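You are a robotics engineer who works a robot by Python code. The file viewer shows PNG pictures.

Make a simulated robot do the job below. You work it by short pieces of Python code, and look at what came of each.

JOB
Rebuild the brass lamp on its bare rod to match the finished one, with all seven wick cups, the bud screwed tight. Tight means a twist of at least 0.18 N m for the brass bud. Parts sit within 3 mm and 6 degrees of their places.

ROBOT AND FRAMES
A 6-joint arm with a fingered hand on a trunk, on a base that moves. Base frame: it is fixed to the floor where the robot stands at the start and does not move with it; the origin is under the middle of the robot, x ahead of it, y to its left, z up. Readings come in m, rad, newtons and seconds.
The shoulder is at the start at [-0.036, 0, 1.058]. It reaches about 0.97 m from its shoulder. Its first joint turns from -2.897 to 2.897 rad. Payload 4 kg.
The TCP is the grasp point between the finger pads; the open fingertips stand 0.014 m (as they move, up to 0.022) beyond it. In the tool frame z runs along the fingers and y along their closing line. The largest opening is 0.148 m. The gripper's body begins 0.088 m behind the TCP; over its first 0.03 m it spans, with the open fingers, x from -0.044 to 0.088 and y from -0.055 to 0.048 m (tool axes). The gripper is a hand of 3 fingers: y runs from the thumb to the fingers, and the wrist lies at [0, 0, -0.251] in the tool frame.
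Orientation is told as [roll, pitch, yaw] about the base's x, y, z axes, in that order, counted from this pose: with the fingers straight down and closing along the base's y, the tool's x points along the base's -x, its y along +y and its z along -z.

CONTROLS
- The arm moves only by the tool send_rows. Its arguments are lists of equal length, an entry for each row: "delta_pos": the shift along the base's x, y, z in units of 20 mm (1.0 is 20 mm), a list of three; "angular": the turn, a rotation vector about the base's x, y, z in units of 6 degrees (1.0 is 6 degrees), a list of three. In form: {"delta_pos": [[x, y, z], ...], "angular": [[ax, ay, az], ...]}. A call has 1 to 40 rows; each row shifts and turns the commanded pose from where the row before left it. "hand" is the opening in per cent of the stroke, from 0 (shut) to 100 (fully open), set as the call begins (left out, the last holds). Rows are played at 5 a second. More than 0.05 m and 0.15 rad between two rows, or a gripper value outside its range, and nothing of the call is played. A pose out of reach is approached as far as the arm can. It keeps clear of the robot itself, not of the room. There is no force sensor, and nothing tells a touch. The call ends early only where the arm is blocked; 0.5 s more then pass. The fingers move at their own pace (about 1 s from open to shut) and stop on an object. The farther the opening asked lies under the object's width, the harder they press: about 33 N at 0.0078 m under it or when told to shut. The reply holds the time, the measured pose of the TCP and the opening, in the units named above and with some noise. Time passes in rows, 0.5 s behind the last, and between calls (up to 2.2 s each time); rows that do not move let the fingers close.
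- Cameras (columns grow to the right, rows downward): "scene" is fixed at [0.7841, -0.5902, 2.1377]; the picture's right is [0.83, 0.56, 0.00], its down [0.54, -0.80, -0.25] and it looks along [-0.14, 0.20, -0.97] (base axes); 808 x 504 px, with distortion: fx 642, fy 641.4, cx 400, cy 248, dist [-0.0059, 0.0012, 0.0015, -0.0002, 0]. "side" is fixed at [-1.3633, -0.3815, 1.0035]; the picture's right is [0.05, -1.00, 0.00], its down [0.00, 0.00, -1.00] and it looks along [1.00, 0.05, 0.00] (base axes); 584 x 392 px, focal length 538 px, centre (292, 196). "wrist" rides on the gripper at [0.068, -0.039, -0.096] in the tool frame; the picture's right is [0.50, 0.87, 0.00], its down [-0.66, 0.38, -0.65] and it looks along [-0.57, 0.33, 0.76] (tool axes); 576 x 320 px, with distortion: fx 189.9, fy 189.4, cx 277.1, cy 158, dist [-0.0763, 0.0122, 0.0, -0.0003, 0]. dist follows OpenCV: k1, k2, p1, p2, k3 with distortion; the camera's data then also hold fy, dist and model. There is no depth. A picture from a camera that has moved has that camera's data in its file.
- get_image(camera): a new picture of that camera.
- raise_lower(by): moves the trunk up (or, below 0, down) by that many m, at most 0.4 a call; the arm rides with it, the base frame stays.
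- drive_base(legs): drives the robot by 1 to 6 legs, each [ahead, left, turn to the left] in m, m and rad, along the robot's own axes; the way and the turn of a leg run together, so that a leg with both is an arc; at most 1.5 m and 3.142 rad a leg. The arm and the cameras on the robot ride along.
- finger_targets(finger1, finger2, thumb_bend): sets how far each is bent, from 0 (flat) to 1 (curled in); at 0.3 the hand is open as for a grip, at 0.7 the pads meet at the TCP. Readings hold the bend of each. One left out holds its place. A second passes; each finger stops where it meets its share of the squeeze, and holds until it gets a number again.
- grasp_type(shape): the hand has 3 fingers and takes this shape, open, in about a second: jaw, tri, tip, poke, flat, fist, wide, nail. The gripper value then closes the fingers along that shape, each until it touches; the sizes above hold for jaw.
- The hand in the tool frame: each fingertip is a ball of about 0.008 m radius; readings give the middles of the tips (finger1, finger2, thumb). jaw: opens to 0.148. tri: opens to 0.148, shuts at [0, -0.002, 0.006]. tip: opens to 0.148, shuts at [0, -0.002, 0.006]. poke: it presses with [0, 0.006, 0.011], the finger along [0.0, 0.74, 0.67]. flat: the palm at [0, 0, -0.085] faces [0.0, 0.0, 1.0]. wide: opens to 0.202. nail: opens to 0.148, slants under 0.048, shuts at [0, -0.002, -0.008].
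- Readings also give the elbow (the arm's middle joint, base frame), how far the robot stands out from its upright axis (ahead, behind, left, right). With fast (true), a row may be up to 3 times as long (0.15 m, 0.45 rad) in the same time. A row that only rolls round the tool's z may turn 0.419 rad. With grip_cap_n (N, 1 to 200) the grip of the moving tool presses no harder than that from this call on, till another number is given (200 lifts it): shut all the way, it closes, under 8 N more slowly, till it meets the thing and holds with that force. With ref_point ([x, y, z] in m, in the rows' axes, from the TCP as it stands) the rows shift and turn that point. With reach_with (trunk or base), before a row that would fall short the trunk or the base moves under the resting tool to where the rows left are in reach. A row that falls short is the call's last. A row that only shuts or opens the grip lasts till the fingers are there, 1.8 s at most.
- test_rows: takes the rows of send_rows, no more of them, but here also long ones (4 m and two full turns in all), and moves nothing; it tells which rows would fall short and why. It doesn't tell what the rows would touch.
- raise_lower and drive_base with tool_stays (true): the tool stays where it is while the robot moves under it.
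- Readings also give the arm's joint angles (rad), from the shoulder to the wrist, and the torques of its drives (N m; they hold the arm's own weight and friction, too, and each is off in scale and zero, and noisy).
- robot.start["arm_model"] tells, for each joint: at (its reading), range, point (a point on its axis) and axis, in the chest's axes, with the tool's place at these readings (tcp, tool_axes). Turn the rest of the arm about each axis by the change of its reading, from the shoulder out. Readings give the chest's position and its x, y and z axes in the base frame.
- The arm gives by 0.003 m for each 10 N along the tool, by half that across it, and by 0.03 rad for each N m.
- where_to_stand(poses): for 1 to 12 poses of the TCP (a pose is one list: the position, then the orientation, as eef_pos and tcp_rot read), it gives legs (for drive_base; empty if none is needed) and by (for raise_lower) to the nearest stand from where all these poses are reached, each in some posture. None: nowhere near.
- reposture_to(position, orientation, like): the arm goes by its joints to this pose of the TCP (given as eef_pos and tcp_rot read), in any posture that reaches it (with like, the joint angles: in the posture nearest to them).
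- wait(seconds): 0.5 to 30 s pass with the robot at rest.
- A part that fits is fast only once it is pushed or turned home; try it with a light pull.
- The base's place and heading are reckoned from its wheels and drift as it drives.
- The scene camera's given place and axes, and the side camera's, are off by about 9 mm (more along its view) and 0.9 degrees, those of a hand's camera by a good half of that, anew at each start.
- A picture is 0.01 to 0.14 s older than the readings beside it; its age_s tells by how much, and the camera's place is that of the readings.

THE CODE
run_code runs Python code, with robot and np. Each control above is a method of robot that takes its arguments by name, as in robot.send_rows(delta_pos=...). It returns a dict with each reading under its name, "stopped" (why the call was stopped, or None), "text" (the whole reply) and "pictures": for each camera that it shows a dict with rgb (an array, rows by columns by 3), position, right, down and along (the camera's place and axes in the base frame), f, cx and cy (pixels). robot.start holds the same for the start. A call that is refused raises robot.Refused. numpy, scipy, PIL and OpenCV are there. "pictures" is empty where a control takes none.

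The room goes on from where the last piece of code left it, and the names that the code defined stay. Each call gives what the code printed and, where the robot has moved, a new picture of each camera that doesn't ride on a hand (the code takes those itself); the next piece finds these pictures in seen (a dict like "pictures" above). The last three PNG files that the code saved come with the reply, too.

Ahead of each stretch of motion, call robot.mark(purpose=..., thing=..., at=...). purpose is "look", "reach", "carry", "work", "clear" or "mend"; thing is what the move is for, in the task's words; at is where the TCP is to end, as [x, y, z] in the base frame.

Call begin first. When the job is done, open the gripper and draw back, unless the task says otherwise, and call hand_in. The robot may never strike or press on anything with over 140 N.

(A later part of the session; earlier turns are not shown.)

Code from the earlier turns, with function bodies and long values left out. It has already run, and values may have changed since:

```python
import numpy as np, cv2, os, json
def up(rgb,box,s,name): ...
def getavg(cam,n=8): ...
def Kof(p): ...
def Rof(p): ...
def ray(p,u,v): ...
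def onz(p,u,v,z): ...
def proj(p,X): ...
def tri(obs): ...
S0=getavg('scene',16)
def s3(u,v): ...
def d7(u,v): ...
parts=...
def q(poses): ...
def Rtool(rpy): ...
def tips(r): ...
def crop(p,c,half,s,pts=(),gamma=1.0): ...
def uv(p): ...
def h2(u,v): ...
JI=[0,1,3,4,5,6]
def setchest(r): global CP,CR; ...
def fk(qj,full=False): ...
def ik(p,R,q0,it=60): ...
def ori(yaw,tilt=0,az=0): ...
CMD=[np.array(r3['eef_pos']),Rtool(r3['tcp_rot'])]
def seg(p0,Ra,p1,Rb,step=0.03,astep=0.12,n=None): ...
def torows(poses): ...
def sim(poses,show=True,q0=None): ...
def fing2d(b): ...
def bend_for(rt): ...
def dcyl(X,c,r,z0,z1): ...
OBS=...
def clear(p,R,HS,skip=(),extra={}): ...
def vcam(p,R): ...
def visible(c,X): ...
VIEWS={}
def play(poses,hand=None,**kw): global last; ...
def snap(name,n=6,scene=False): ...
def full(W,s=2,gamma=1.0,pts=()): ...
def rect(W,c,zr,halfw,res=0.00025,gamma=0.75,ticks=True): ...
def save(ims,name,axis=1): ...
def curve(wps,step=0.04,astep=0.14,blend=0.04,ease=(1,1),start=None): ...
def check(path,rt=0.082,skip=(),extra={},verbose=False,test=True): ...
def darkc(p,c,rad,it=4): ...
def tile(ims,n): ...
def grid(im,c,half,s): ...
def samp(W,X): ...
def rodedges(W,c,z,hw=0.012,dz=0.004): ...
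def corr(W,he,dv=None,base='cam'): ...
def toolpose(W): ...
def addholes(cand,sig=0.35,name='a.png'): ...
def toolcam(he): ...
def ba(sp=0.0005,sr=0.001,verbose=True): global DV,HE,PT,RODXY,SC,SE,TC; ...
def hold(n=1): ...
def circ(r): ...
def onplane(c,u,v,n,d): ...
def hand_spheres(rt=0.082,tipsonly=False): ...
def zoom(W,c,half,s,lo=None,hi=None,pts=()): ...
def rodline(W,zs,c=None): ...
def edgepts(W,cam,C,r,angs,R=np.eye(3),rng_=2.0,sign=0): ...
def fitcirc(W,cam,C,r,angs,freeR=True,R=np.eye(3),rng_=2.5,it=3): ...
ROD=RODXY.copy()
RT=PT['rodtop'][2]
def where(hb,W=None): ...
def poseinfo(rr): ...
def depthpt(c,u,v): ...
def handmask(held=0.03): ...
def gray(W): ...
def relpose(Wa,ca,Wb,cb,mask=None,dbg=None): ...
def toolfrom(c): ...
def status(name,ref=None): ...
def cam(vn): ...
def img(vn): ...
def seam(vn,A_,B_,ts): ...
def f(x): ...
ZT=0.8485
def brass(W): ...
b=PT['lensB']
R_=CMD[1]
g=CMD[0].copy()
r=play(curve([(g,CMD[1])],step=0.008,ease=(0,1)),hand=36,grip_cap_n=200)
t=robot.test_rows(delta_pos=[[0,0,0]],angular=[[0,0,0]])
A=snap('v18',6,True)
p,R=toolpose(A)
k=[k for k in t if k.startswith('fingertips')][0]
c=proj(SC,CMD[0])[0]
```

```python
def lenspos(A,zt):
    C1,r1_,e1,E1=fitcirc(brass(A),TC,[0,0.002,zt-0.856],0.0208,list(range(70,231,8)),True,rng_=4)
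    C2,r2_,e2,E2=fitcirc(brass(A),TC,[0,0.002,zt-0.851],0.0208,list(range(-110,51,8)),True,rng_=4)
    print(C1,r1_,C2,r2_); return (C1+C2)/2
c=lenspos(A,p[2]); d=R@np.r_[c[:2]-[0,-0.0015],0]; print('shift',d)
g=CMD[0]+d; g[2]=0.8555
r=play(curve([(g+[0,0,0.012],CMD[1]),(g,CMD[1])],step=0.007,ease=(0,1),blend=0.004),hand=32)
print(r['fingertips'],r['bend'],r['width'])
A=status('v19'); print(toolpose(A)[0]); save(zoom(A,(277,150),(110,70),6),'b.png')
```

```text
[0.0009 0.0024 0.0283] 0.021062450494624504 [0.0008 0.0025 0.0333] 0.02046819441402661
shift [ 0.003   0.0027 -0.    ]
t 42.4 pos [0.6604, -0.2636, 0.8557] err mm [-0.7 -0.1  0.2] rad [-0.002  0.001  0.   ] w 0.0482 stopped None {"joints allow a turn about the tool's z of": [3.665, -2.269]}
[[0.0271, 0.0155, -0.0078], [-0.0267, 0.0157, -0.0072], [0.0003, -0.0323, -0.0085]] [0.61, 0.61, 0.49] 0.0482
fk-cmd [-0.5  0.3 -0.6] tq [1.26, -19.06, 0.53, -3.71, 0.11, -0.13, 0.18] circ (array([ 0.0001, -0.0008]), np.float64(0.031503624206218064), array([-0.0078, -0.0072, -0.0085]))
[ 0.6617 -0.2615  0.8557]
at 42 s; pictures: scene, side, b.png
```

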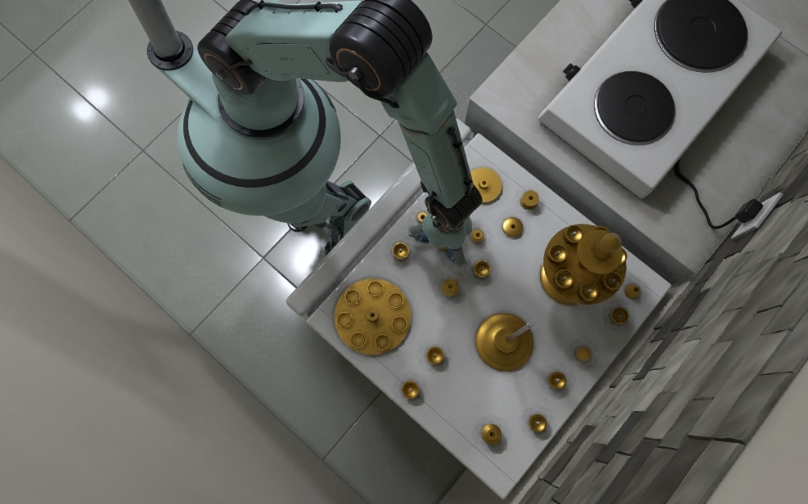

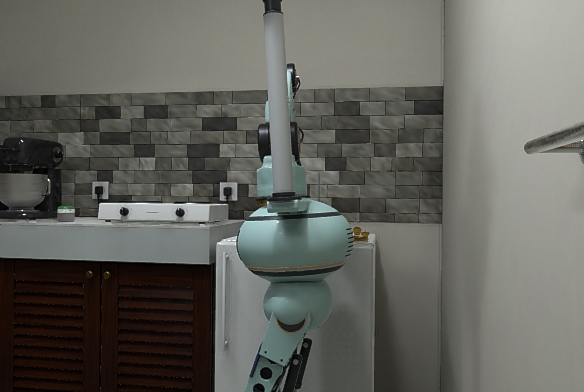

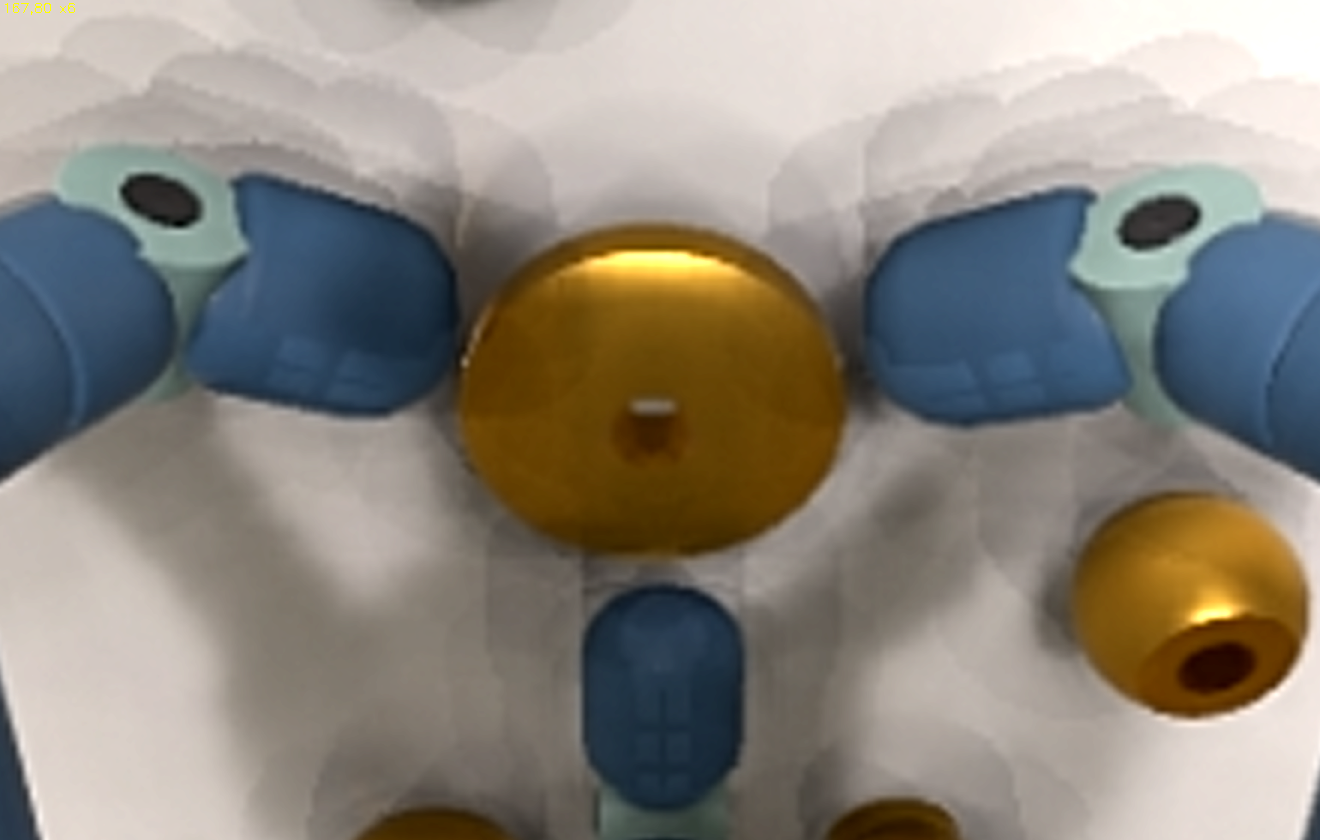

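```python
g=CMD[0].copy(); g[2]=0.8485
r=play(curve([(g,CMD[1])],step=0.004))
print(r['fingertips'],r['bend'],r['width'])
A=status('v20'); print(toolpose(A)[0]); save(zoom(A,(277,150),(110,70),6),'b.png')
```

```text
t 43.0 pos [0.6624, -0.2623, 0.8503] err mm [1.3 1.2 1.8] rad [-0.002  0.003  0.001] w 0.0481 stopped None {"joints allow a turn about the tool's z of": [3.665, -2.269]}
[[0.0267, 0.0165, -0.0092], [-0.0268, 0.0159, -0.0092], [0.0003, -0.0323, -0.0085]] [0.61, 0.61, 0.49] 0.0481
fk-cmd [ 0.4 -0.4  0.4] tq [1.07, -17.43, 0.71, -2.69, 0.18, -0.01, 0.18] circ (array([ 0.0001, -0.0007]), np.float64(0.0316283720993959), array([-0.0092, -0.0092, -0.0085]))
[ 0.6625 -0.2609  0.8498]
at 43 s; pictures: scene, side, b.png
```

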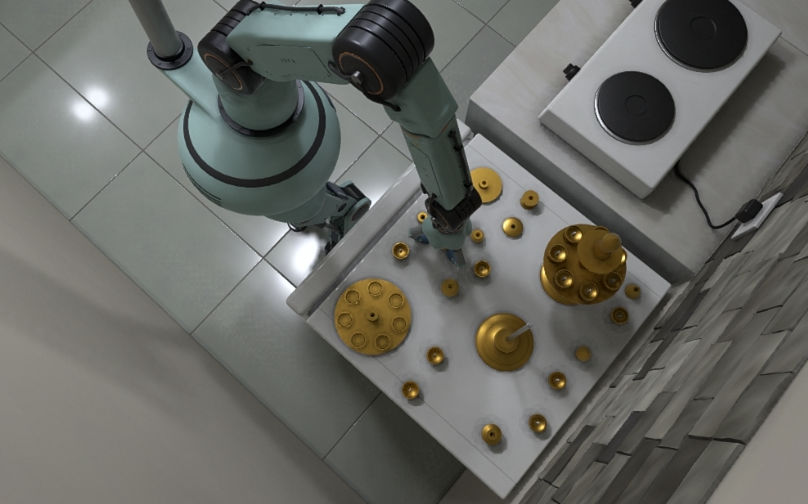

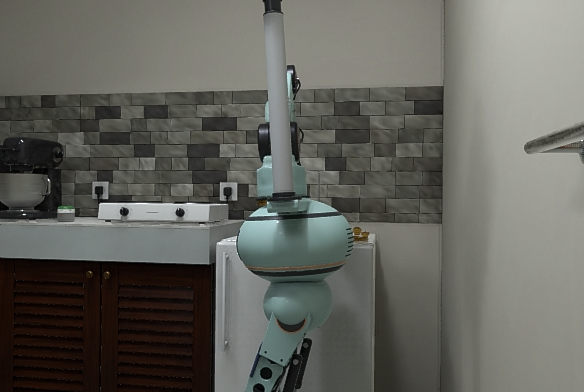

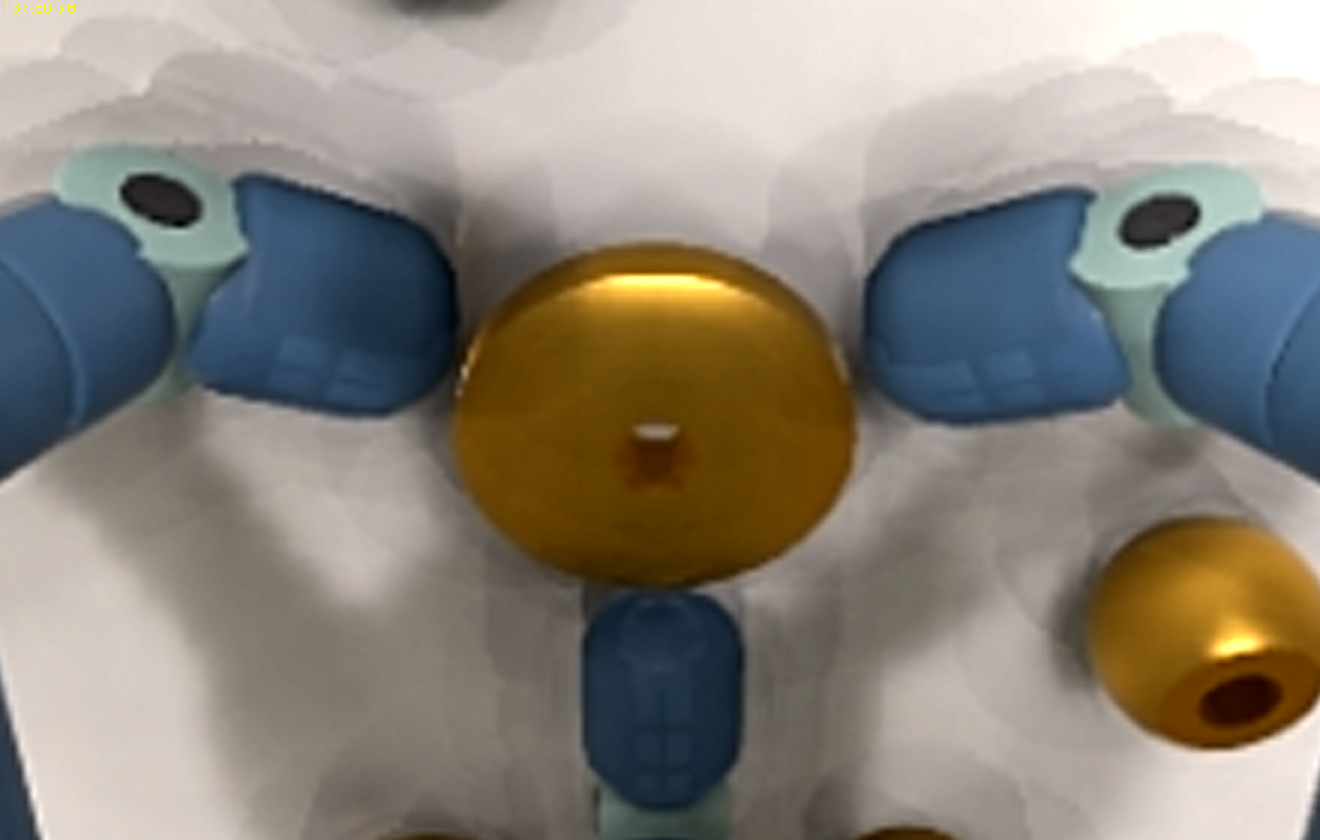

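```python
r=play(hold(),hand=0,grip_cap_n=5)
print(r['fingertips'],r['bend'],r['width'])
def tipsnow():
    t=robot.test_rows(delta_pos=[[0,0,0]],angular=[[0,0,0]]); k=[k for k in t if k.startswith('fingertips')][0]; return (np.array(t[k])-CMD[0])@CMD[1]
getavg('wrist',4)
A=status('v21'); print(toolpose(A)[0]); save(zoom(A,(277,150),(110,70),6),'b.png'); print(tipsnow())
```

```text
t 43.7 pos [0.6621, -0.2621, 0.8503] err mm [1.  1.4 1.8] rad [-0.002  0.003  0.001] w 0.0395 stopped None {"joints allow a turn about the tool's z of": [3.665, -2.269]}
[[0.0229, 0.0141, -0.0082], [-0.023, 0.0132, -0.0079], [0.0005, -0.0285, -0.008]] [0.64, 0.64, 0.52] 0.0395
fk-cmd [-0.1 -0.2  0.4] tq [1.81, -18.13, 0.59, -2.82, 0.19, -0.02, 0.18] circ (array([ 0.0002, -0.0012]), np.float64(0.027326790905464273), array([-0.0082, -0.0079, -0.008 ]))
[ 0.6622 -0.2606  0.8498]
[[ 0.0234  0.0145 -0.0075]
 [-0.0223  0.0136 -0.0075]
 [ 0.0003 -0.0276 -0.0075]]
at 44 s; pictures: scene, side, b.png
```

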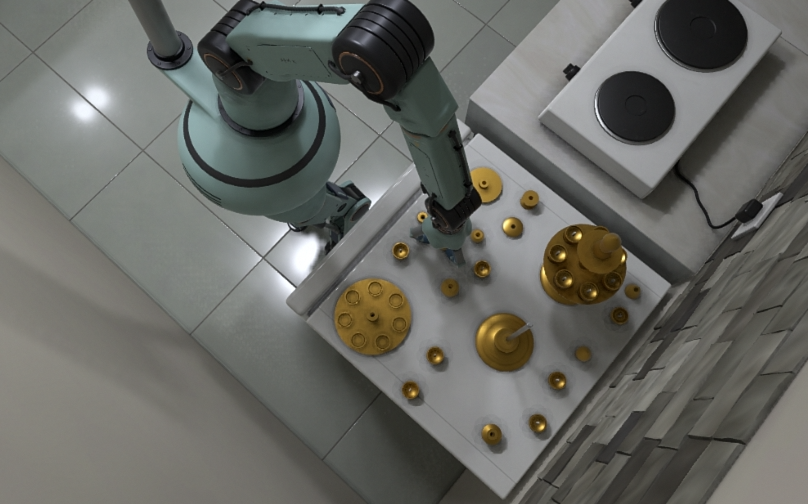

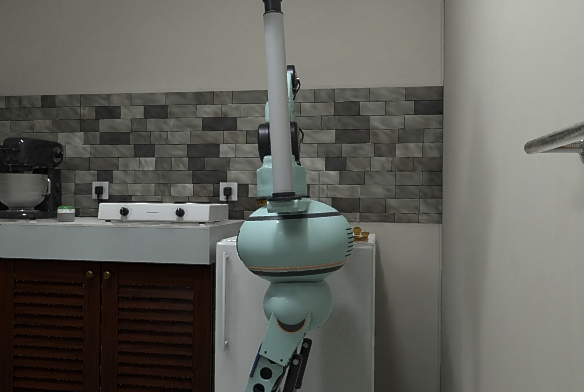

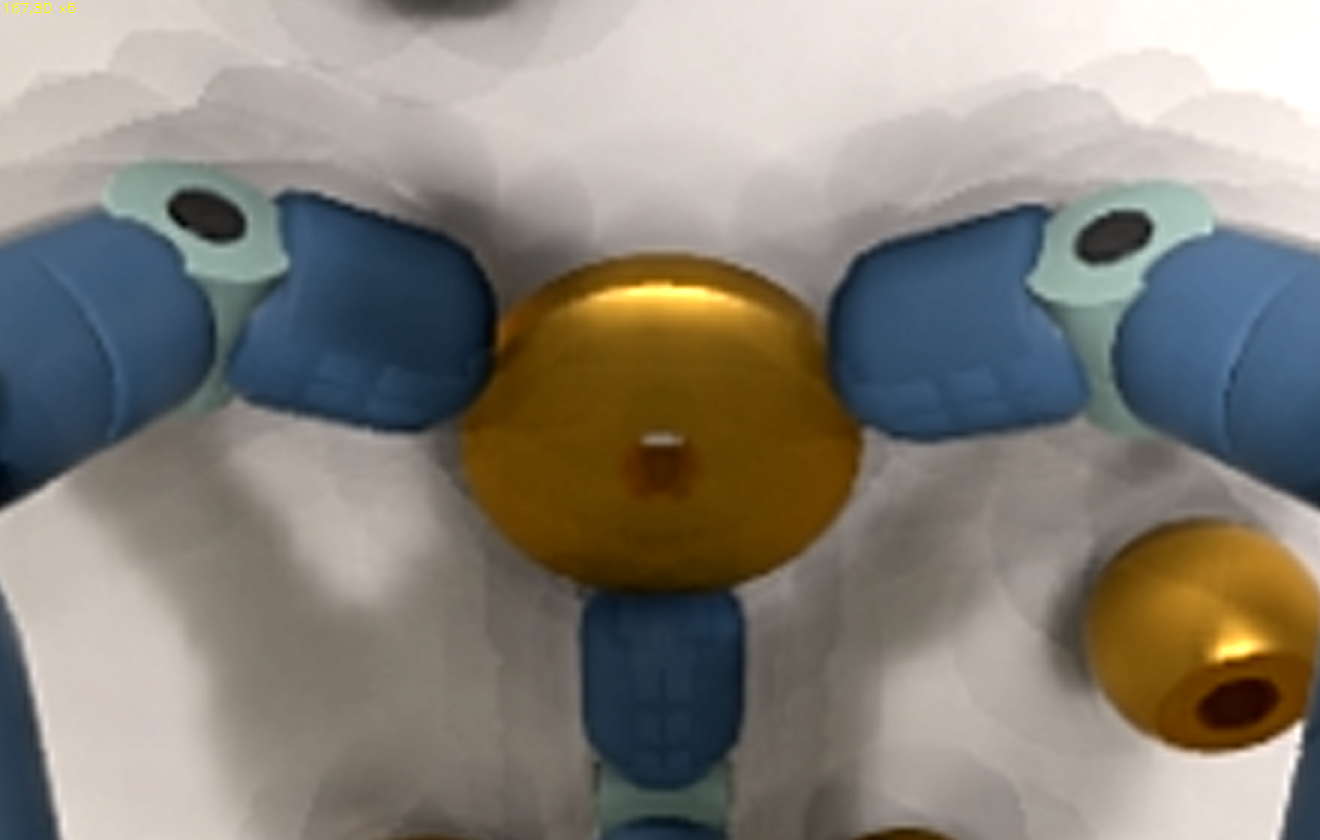

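```python
robot.mark(purpose='carry',thing='lower disc of the lamp',at=[ROD[0],ROD[1],1.045])
g=CMD[0].copy(); R_=CMD[1]
r=play([(g+[0,0,z],R_) for z in (0.006,0.014)])
getavg('wrist',4)
A=status('v22'); print(r['fingertips']); print(tipsnow())
save([zoom(VIEWS['v21'],(277,150),(70,50),5),zoom(A,(277,150),(70,50),5)],'a.png')
```

```text
t 44.5 pos [0.6614, -0.2627, 0.8637] err mm [0.3 0.8 1.2] rad [-0.002  0.003  0.001] w 0.0391 stopped None {"joints allow a turn about the tool's z of": [3.665, -2.269]}
fk-cmd [ 0.5 -0.3 -0.3] tq [1.44, -18.98, 0.33, -3.98, 0.06, 0.03, 0.23] circ (array([-0.    , -0.0009]), np.float64(0.026626485254359455), array([-0.0085, -0.009 , -0.0089]))
[[0.0225, 0.0133, -0.0085], [-0.023, 0.0126, -0.009], [0.0005, -0.0275, -0.0089]]
[[ 0.0234  0.0145 -0.0085]
 [-0.0223  0.0136 -0.0085]
 [ 0.0007 -0.0263 -0.0085]]
at 45 s; pictures: scene, side, a.png
```

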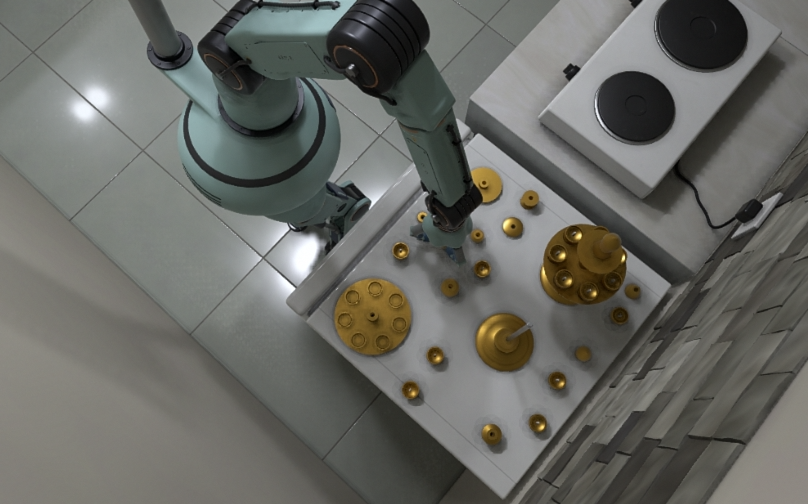

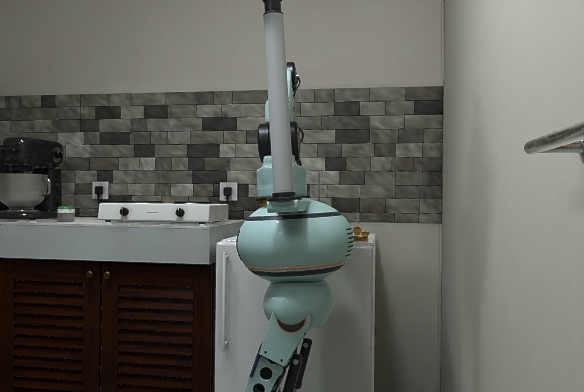

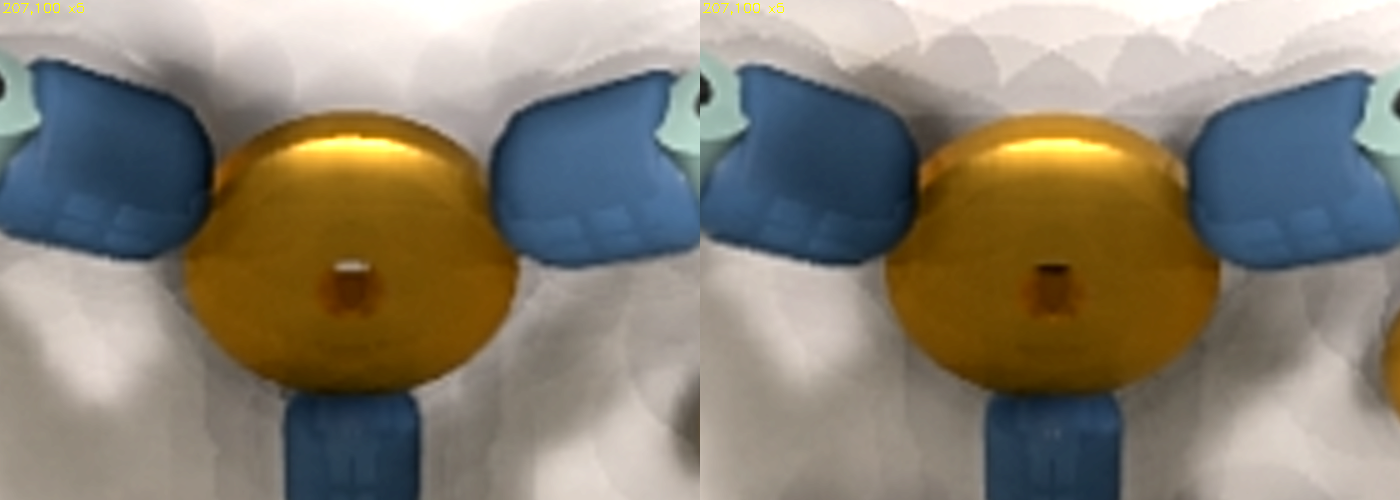

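```python
r=robot.wait(seconds=1.5); last=r
B=status('v23'); print(r['fingertips'])
for W in (VIEWS['v21'],VIEWS['v22'],B): lenspos(W,0.8498)
save([zoom(A,(277,150),(70,50),5),zoom(B,(277,150),(70,50),5)],'a.png')
```

```text
fk-cmd [-0.3 -0.2 -0.7] tq [1.75, -19.61, 0.59, -3.69, 0.1, -0.02, 0.27] circ (array([-0.    , -0.0009]), np.float64(0.026626485254359455), array([-0.0085, -0.009 , -0.0089]))
[[0.0225, 0.0133, -0.0085], [-0.023, 0.0126, -0.009], [0.0005, -0.0275, -0.0089]]
[-0.0004 -0.0002 -0.0062] 0.020919157664360494 [ 0.0018 -0.0018 -0.0012] 0.019043653200039996
[-0.0004  0.     -0.0062] 0.021192948597333637 [ 0.0026 -0.002  -0.0012] 0.01809094665306562
[-0.0004 -0.     -0.0062] 0.021121567300660313 [ 0.0025 -0.0021 -0.0012] 0.018108318278117718
at 46 s; pictures: scene, side, a.png
```

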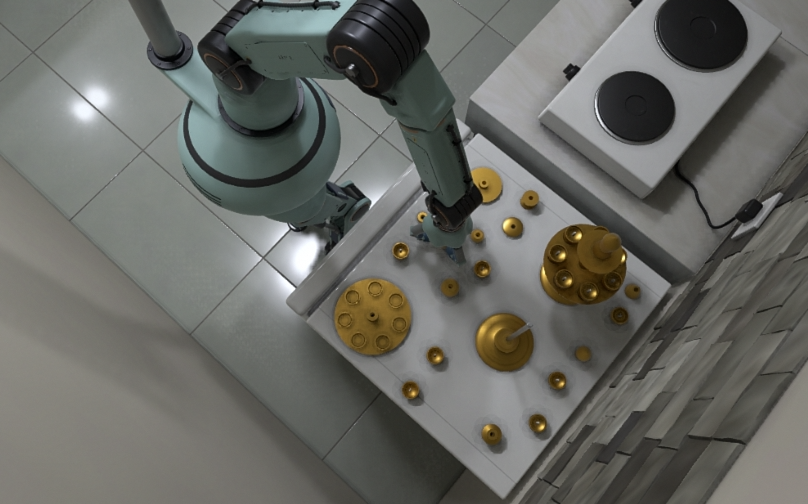

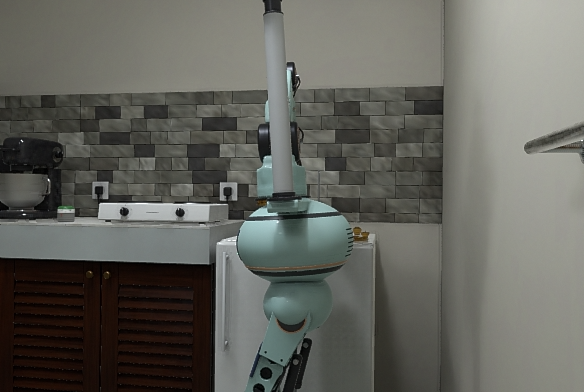

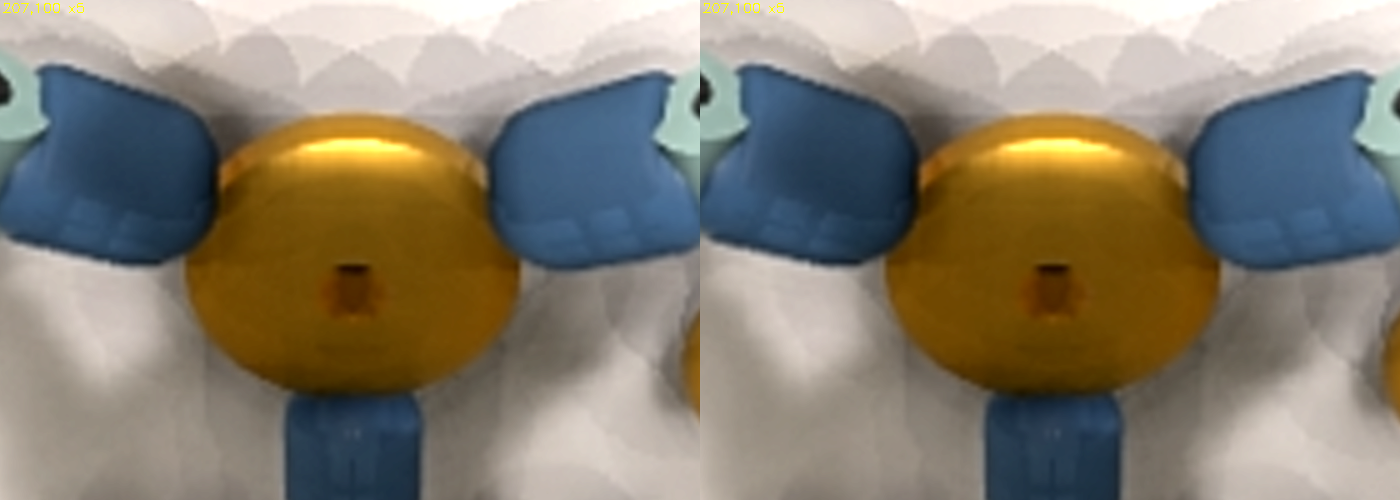

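```python
REF=[]
for vn in ('v10','v11'):
    c=corr(VIEWS[vn],HE); p,R=toolfrom(c); h=fitcirc(VIEWS[vn],TC,[0,-0.001,-0.0012],0.011,[a for a in range(0,360,10) if not 120<a<180])[0]
    REF.append((VIEWS[vn],c,(p+R@h)[:2])); print(vn,h,p+R@h)
RODC=np.array([0.8748,-0.3732])
def rodoffset(A,hb,mask=None):
    "shift that brings the point hb (tool frame) onto the rod's axis"
    out=[]
    for W,c,xy in REF:
        cb,x,sd,n,e=relpose(W,c,A,corr(A,HE),mask); p,R=toolfrom(cb); h=p+R@np.array(hb); out.append(np.r_[xy-h[:2],h[2]-RT]); print('  track',np.round(out[-1]*1e3,2),n,round(e,2),np.round(sd[3:]*1e3,2))
    h,p,R=where(hb,A); print('  given',np.round(np.r_[ROD-h[:2],h[2]-RT]*1e3,2),'tilt',R[:2,2])
    print('  cmd  ',np.round((RODC-(CMD[0]+CMD[1]@np.array(hb))[:2])*1e3,2))
    return np.mean(out,0)
hb=[-0.0002,-0.0004,0.0013]; Rh=ori(-90)
tgt=np.r_[RODC,1.129]-Rh@np.array(hb); g=CMD[0].copy()
path=curve([(g+[0,0,0.05],CMD[1]),(np.r_[tgt[:2]+[-0.085,0.03],1.15],ori(-85)),(tgt+[0,0,0.018],Rh),(tgt,Rh)],step=0.032,blend=[0.03,0.04,0.012])
check(path,0.03,skip=('table',),verbose=True)
r=play(path)
A=status('v24'); d=rodoffset(A,hb); lenspos(A,0.8498); save(full(A,2,0.8),'a.png')
```

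```text
v10 [ 0.0001 -0.0007 -0.0012] [ 0.8757 -0.3722  1.1382]
v11 [-0.0001 -0.0008 -0.0012] [ 0.8756 -0.3715  1.1106]
[ 0.661 -0.263  0.878] [ 1.44  0.68  2.06  0.18  0.4  -0.73] rbase 0.126
[ 0.664 -0.265  0.908] [ 1.45  0.61  2.06  0.16  0.47 -0.7 ] rbase 0.133
[ 0.674 -0.272  0.936] [ 1.47  0.56  2.02  0.13  0.56 -0.66] mtray 0.129
[ 0.688 -0.28   0.962] [ 1.49  0.54  1.96  0.12  0.64 -0.61] mtray 0.127
[ 0.702 -0.289  0.988] [ 1.51  0.52  1.89  0.11  0.73 -0.57] mtray 0.121
[ 0.716 -0.298  1.014] [ 1.53  0.51  1.82  0.1   0.81 -0.52] rod 0.111
[ 0.731 -0.306  1.04 ] [ 1.54  0.5   1.74  0.09  0.9  -0.48] rod 0.096
[ 0.745 -0.315  1.066] [ 1.56  0.5   1.65  0.09  0.99 -0.44] rod 0.081
[ 0.759 -0.324  1.092] [ 1.57  0.51  1.56  0.08  1.07 -0.4 ] rod 0.068
[ 0.773 -0.332  1.118] [ 1.59  0.53  1.45  0.08  1.16 -0.36] rod 0.061
[ 0.792 -0.342  1.139] [ 1.6   0.57  1.32  0.08  1.26 -0.32] rod 0.051
[ 0.819 -0.353  1.149] [ 1.61  0.65  1.15  0.07  1.34 -0.28] rod 0.033
[ 0.848 -0.363  1.149] [ 1.62  0.76  0.96  0.07  1.43 -0.25] rod 0.017
[ 0.875 -0.373  1.143] [ 1.62  0.89  0.74  0.07  1.51 -0.22] rod 0.018
[ 0.875 -0.373  1.13 ] [ 1.62  0.89  0.78  0.07  1.48 -0.22] rod 0.015
rows 15 clear {'rod': np.float64(0.015)} j7 [-0.73 -0.22] j6min 0.4 elbowmin 0.74 dq 0.21
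every row is in reach
t 49.4 pos [0.8762, -0.3727, 1.1308] err mm [1.  0.3 0.5] rad [ 0.    -0.002  0.002] w 0.0381 stopped None {"joints allow a turn about the tool's z of": [3.142, -2.793]}
fk-cmd [ 0.6 -0.6 -0.8] tq [1.74, -25.28, 0.39, -7.41, 0.03, -0.05, 0.18] circ (array([-0.    , -0.0001]), np.float64(0.026253861595658075), array([-0.0085, -0.009 , -0.0079]))
  track [0.03 0.24 9.82] 103 0.11 [0.17 0.09 0.06]
  track [-0.43 -0.23  9.29] 87 0.18 [0.25 0.14 0.09]
  given [ 0.69 -0.38  8.3 ] tilt [0.0008 0.0009]
  cmd   [0. 0.]
[-0.0002  0.     -0.0062] 0.02085526863755455 [ 0.0028 -0.0022 -0.0012] 0.017949280841913242
at 49 s; pictures: scene, side, a.png
```

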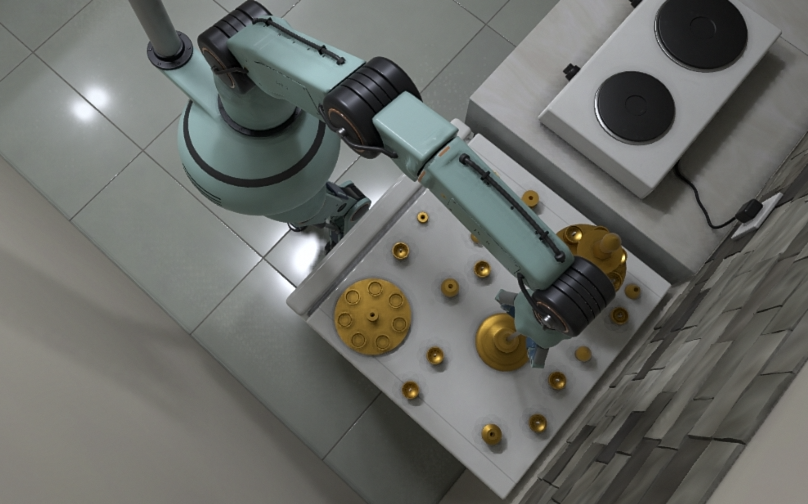

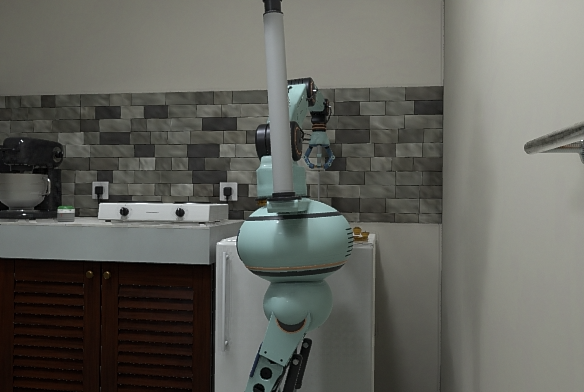

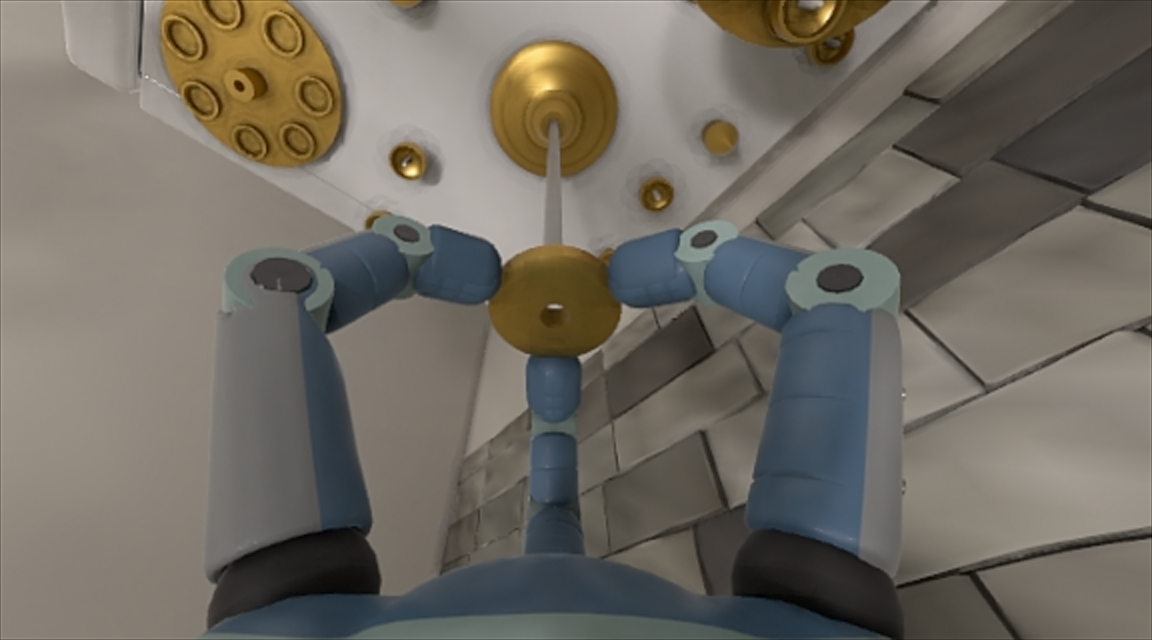

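```python
p0=CMD[0]+np.r_[d[:2],0]
r=play([(p0-[0,0,z],CMD[1]) for z in (0.005,0.009,0.012,0.016,0.022,0.027)])
A=status('v25'); save(zoom(A,(277,150),(60,50),7),'a.png')
```

```text
t 51.0 pos [0.8765, -0.3727, 1.1019] err mm [ 1.5  0.3 -1.4] rad [ 0.    -0.002  0.003] w 0.0381 stopped None {"joints allow a turn about the tool's z of": [3.142, -2.793]}
fk-cmd [ 0.8 -0.6 -1. ] tq [2.1, -27.0, 0.12, -7.26, 0.21, -0.01, 0.16] circ (array([-0.0004,  0.0002]), np.float64(0.026589585463480715), array([-0.0087, -0.0083, -0.0079]))
at 51 s; pictures: scene, side, a.png
```

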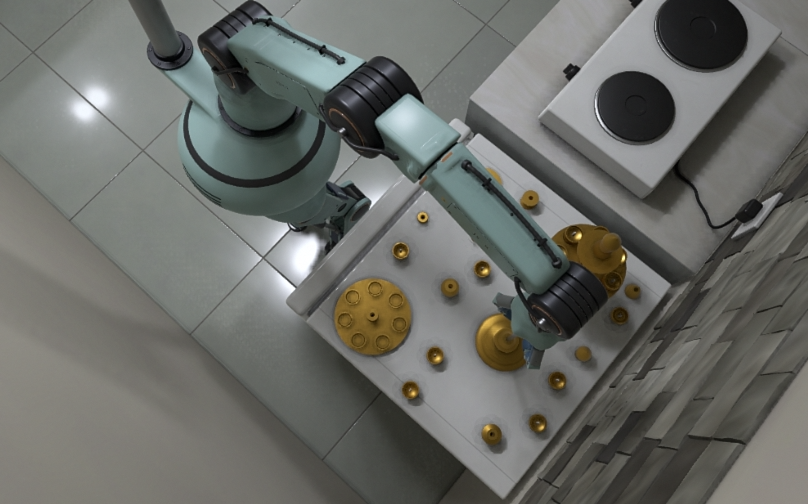

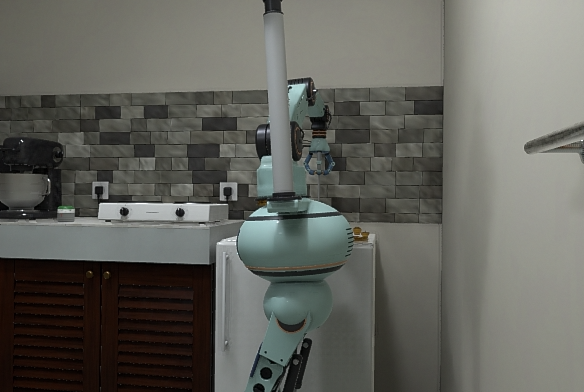

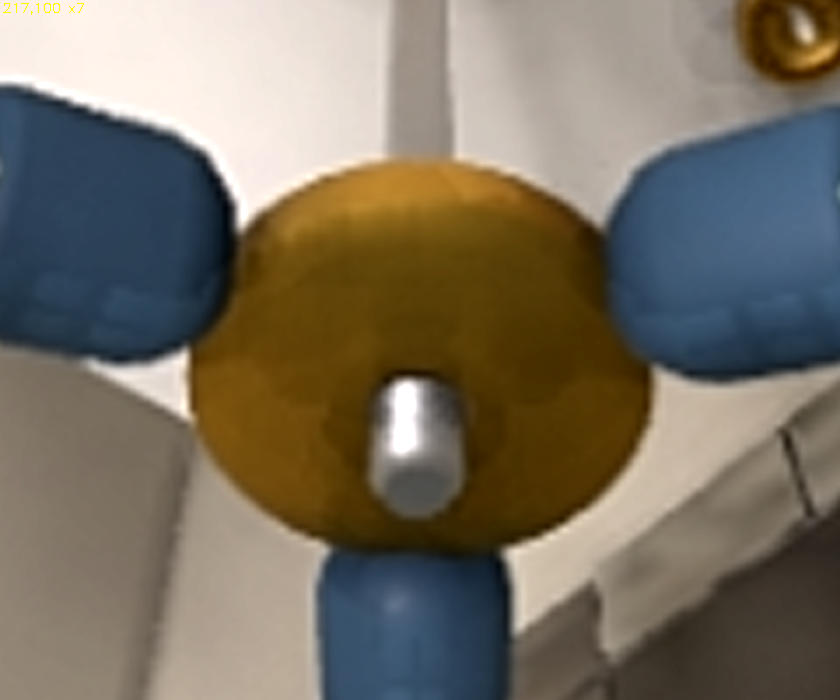

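```python
r=play(curve([(np.r_[CMD[0][:2],1.044],CMD[1])],step=0.02))
robot.mark(purpose='clear',thing='lower disc of the lamp',at=[0.80,-0.37,1.06])
r=robot.grasp_type(shape='tri'); last=r
getavg('wrist',3); A=snap('v26',6); save(full(A,2,0.8),'a.png')
CUP={}
for k in ['cup%d'%i for i in range(1,8)]:
    u,v,h=parts[k]; X=onz(SC,*s3(u,v),ZT+0.025)
    C,r_,e,E=fitcirc(brass(S0),SC,X,0.0175,range(0,360,10)); CUP[k]=C; print(k,C,round(r_,4),round(e,2))
```

```text
t 52.3 pos [0.8749, -0.3739, 1.0429] err mm [-0.1 -0.9 -1.1] rad [ 0.    -0.002  0.002] w 0.038 stopped None {"joints allow a turn about the tool's z of": [3.142, -2.793]}
cup1 [ 0.6032 -0.334   0.8735] 0.0144 0.16
cup2 [ 0.7621 -0.2744  0.8735] 0.015 0.22
cup3 [ 0.7765 -0.4729  0.8735] 0.0153 0.29
cup4 [ 0.7721 -0.555   0.8735] 0.0153 0.32
cup5 [ 1.009  -0.4729  0.8735] 0.0162 0.21
cup6 [ 1.0005 -0.3826  0.8735] 0.0158 0.29
cup7 [ 1.0397 -0.2039  0.8735] 0.0145 0.23
at 53 s; pictures: scene, side, a.png
```

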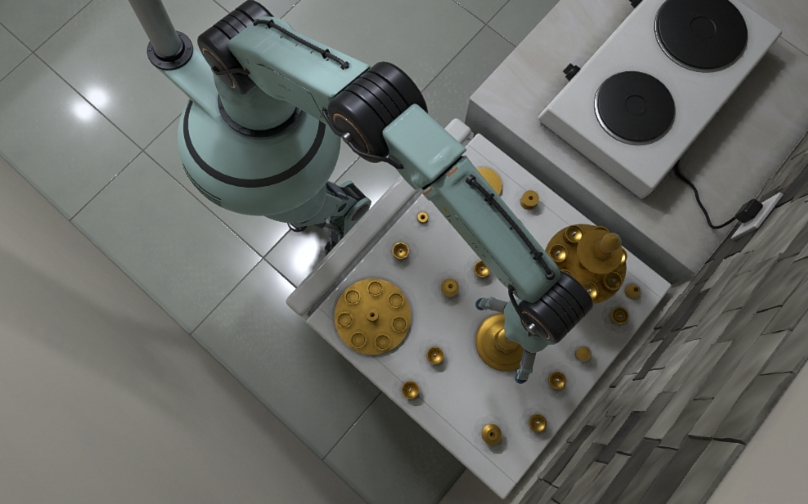

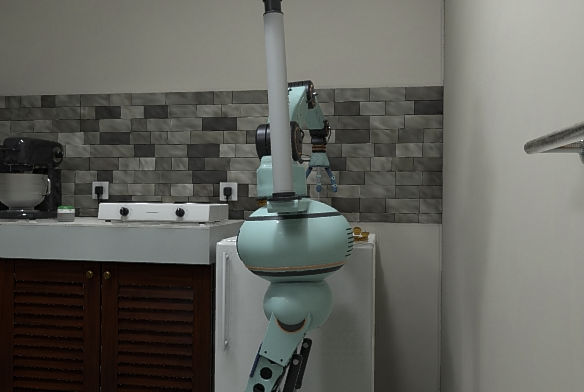

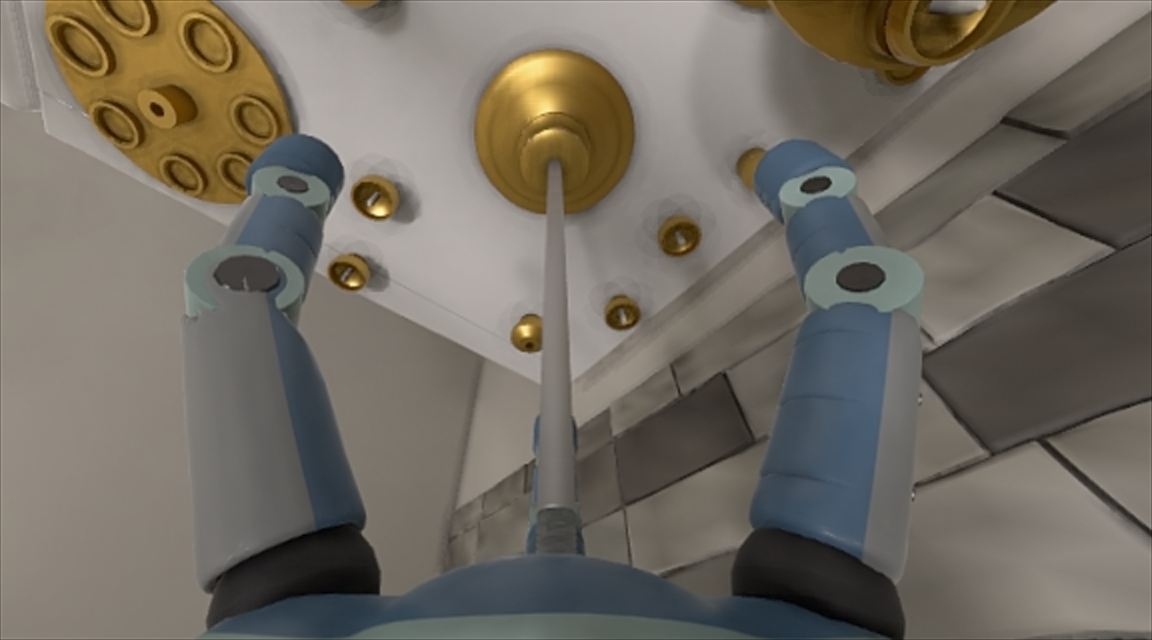

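```python
for k,C in CUP.items(): OBS[k]=(C[:2],0.0175,ZT,ZT+0.026); OBS[k+'w']=(C[:2],0.004,ZT,ZT+0.036)
for k,r_,h in [('ball',.018,.03),('bead',.013,.022),('collar',.011,.012),('lensA',.021,.01),('spool',.016,.03),('vase',.018,.035),('cone',.015,.022),('sdisc',.038,.008),('tray',.078,.012)]: OBS[k]=(PT[k][:2],r_,ZT,ZT+h)
OBS['sdisch']=(PT['sdisc'][:2],.01,ZT,ZT+.021); OBS['trayh']=(PT['tray'][:2],.012,ZT,ZT+.03); OBS['bud']=(PT['budtip'][:2],.014,ZT,ZT+.044)
OBS['rod']=(ROD,0.004,0.85,1.1205); OBS['stack']=(ROD,0.024,0.85,0.91)
OFF=np.array([0.0008,0.0019,0.0])
def check(path,rt=0.082,skip=(),extra={},verbose=False,test=True,thr=0.03):
    HS=hand_spheres(rt); qs=np.array(sim(path,False)); worst={}
    prev=CMD
    for (p,R),qj in zip(path,qs):
        for pm,Rm in seg(prev[0],prev[1],p,R,n=3):
            c=clear(pm,Rm,HS,skip,extra)
            for k,v in c.items(): worst[k]=min(worst.get(k,9),v)
        prev=(p,R)
        if verbose: k=min(c,key=c.get); print(np.round(p,3),np.round(qj[JI],2),k,round(c[k],3))
    dq=np.abs(np.diff(np.r_[[last['joint angles']],qs],axis=0)).max()
    print('rows',len(path),'clear',{k:round(float(v),3) for k,v in worst.items() if v<thr},'j7',np.round([qs[:,6].min(),qs[:,6].max()],2),'j6min',round(np.abs(qs[:,5]).min(),2),'elbowmin',round(qs[:,3].min(),2),'dq',round(dq,2))
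    if test:
        dp,an=torows(path); t=robot.test_rows(delta_pos=dp,angular=an)['text'].split('\n')[0]; print(t); return t.startswith('every'),worst
    return True,worst
b=PT['ball']; p0=CMD[0].copy(); Rg=ori(-65); g=np.r_[b[:2],0.869]-OFF
path=curve([(p0+[-0.085,0,0.012],ori(-90)),(np.r_[g[:2]+[0.01,-0.003],0.97],Rg),(np.r_[g[:2],0.91],Rg),(g,Rg)],blend=[0.035,0.04,0.02])
ok,w=check(path,0.037,skip=('ball',))
if ok and min(v for k,v in w.items() if k!='table')>0.005:
    robot.mark(purpose='reach',thing='ball section of the lamp',at=g.tolist())
    r=play(path,hand=40,grip_cap_n=200)
    A=status('v27'); p,R=toolpose(A); print(p,R.T@(b-p)); save(full(A,2,0.8),'a.png')
    print(fitcirc(A,TC,R.T@(b-p),0.0045,range(0,360,15),rng_=3)[:3])
```

```text
rows 9 clear {'rod': 0.01, 'cup2': 0.011, 'cup2w': 0.021, 'table': 0.006} j7 [-0.74 -0.24] j6min 0.55 elbowmin 1.09 dq 0.2
every row is in reach
t 55.5 pos [0.7262, -0.3414, 0.8681] err mm [-0.1  1.4 -0.9] rad [-0.004  0.    -0.005] w 0.0589 stopped None {"joints allow a turn about the tool's z of": [3.665, -2.269]}
fk-cmd [ 0.   1.1 -0.7] tq [1.87, -21.87, 0.29, -4.43, 0.19, -0.16, 0.17] circ (array([-0.0002, -0.0003]), np.float64(0.03695919514351136), array([0.0066, 0.0049, 0.0065]))
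[ 0.726  -0.3389  0.8683] [-0.0023  0.0001 -0.0095]
(array([-0.001 , -0.0036, -0.0095]), np.float64(0.004650883909150302), np.float64(0.07357378008026597))
at 55 s; pictures: scene, side, a.png
```

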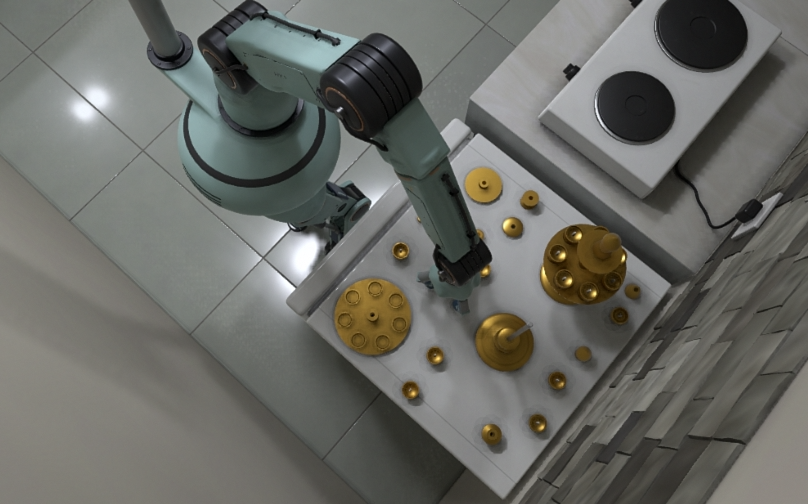

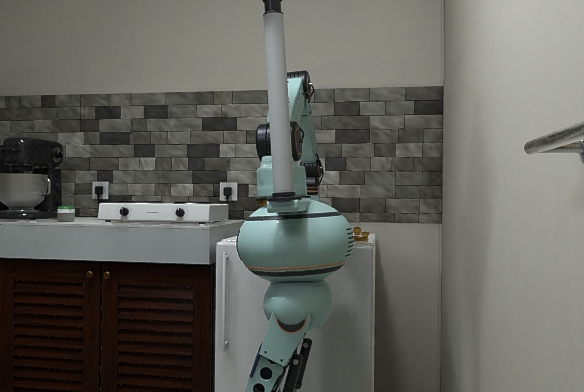

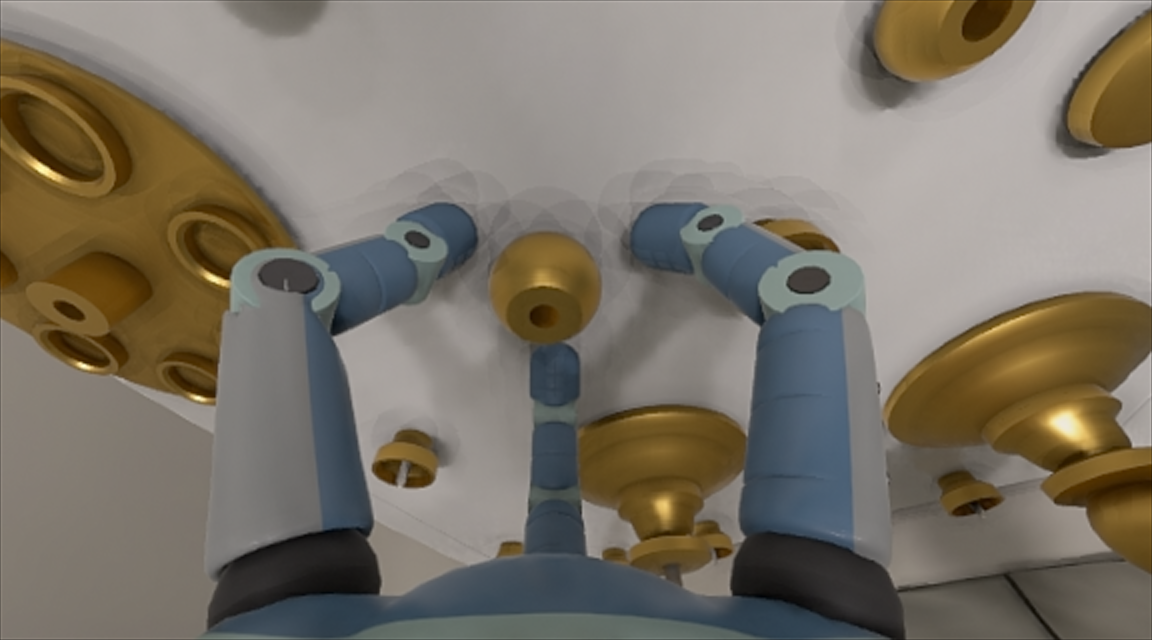

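```python
A=snap('v27',8,True); p,R=toolpose(A); print(p,R[:2,2])
C,r_,e,E=fitcirc(A,TC,[-0.001,-0.003,-0.0095],0.0045,range(0,360,15)); print(C,r_,e,p+R@C)
C2,r2_,e2,E2=fitcirc(A,TC,C,0.011,range(0,360,10)); print(C2,r2_,e2)
Ac=corr(A,HE); pts=proj(Ac,np.array([PT[k] for k in ('ball','bead','tray','rodbase')]))
save(full(A,2,0.8,pts),'a.png')
S18=VIEWS['v18']['scene']
for k in ['ball','bead','collar','lensA','spool','sdisc','tray','vase','cone']:
    c0=darkc(S0,proj(SC,PT[k])[0],2.2); print(k,darkc(S18,c0,2.2)-c0,darkc(A['scene'],c0,2.2)-c0)
```

```text
[ 0.726  -0.3389  0.8683] [-0.0003 -0.0007]
[-0.001  -0.0036 -0.0095] 0.004639511523547203 0.04861943496395739 [ 0.7232 -0.3412  0.8778]
[-0.001  -0.0034 -0.0095] 0.0118223780851084 0.09753514056693671
ball [-0.0197  0.0712] [ 1.0053 -2.3811]
bead [0.0331 0.0742] [ 2.5569 -1.2529]
collar [0.1904 2.8577] [-4.3073  1.5008]
lensA [0.0256 0.0032] [0.0287 0.0005]
spool [0.024  0.0191] [0.027  0.0207]
sdisc [-0.0099 -0.0022] [ 0.029  -0.0014]
tray [0.0186 0.1333] [0.0004 0.0858]
vase [ 0.0098 -0.0981] [-0.0051 -0.0974]
cone [-0.0109  0.0114] [-0.0123  0.0105]
at 55 s; pictures: a.png
```

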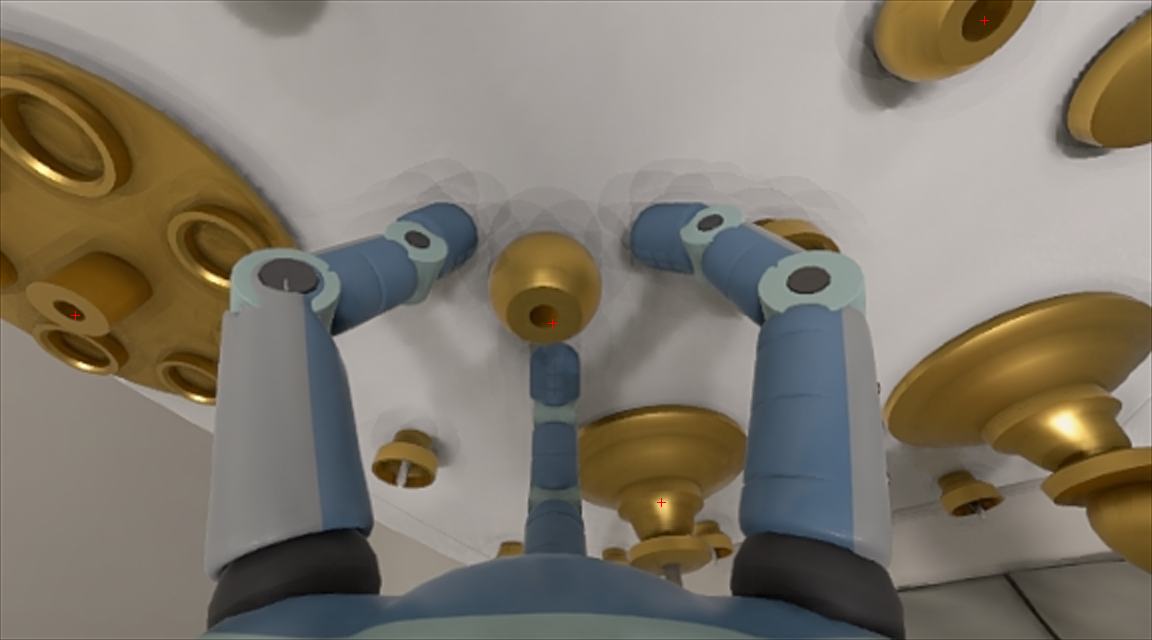

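```python
ims=[]
for vn in ['v14','v19','v23']:
    W=VIEWS[vn]; c=proj(corr(W,HE),PT['ball'])[0]; ims.append(zoom(W,c,24,7,pts=[c]))
ims2=[]
a=np.radians(np.arange(0,360,15))
for vn in ['v10','v24','v12','v26']:
    W=VIEWS[vn]; ring=proj(corr(W,HE),np.c_[PT['ball'][0]+0.018*np.cos(a),PT['ball'][1]+0.018*np.sin(a),0*a+0.863]); ims2.append(zoom(W,(ring[:,0].mean(),3),(20,12),7,pts=ring))
save([np.concatenate(ims,1),np.concatenate(ims2,1)],'a.png',0)
for p_,R_ in path: print(p_)
```

```text
[ 0.8565 -0.373   1.0466]
[ 0.8195 -0.3729  1.0517]
[ 0.7845 -0.3689  1.0427]
[ 0.7659 -0.3608  1.0174]
[ 0.7497 -0.3526  0.9912]
[ 0.7354 -0.3459  0.9577]
[ 0.7283 -0.3434  0.9212]
[ 0.7263 -0.3428  0.8839]
[ 0.7263 -0.3428  0.869 ]
at 55 s; pictures: a.png
```

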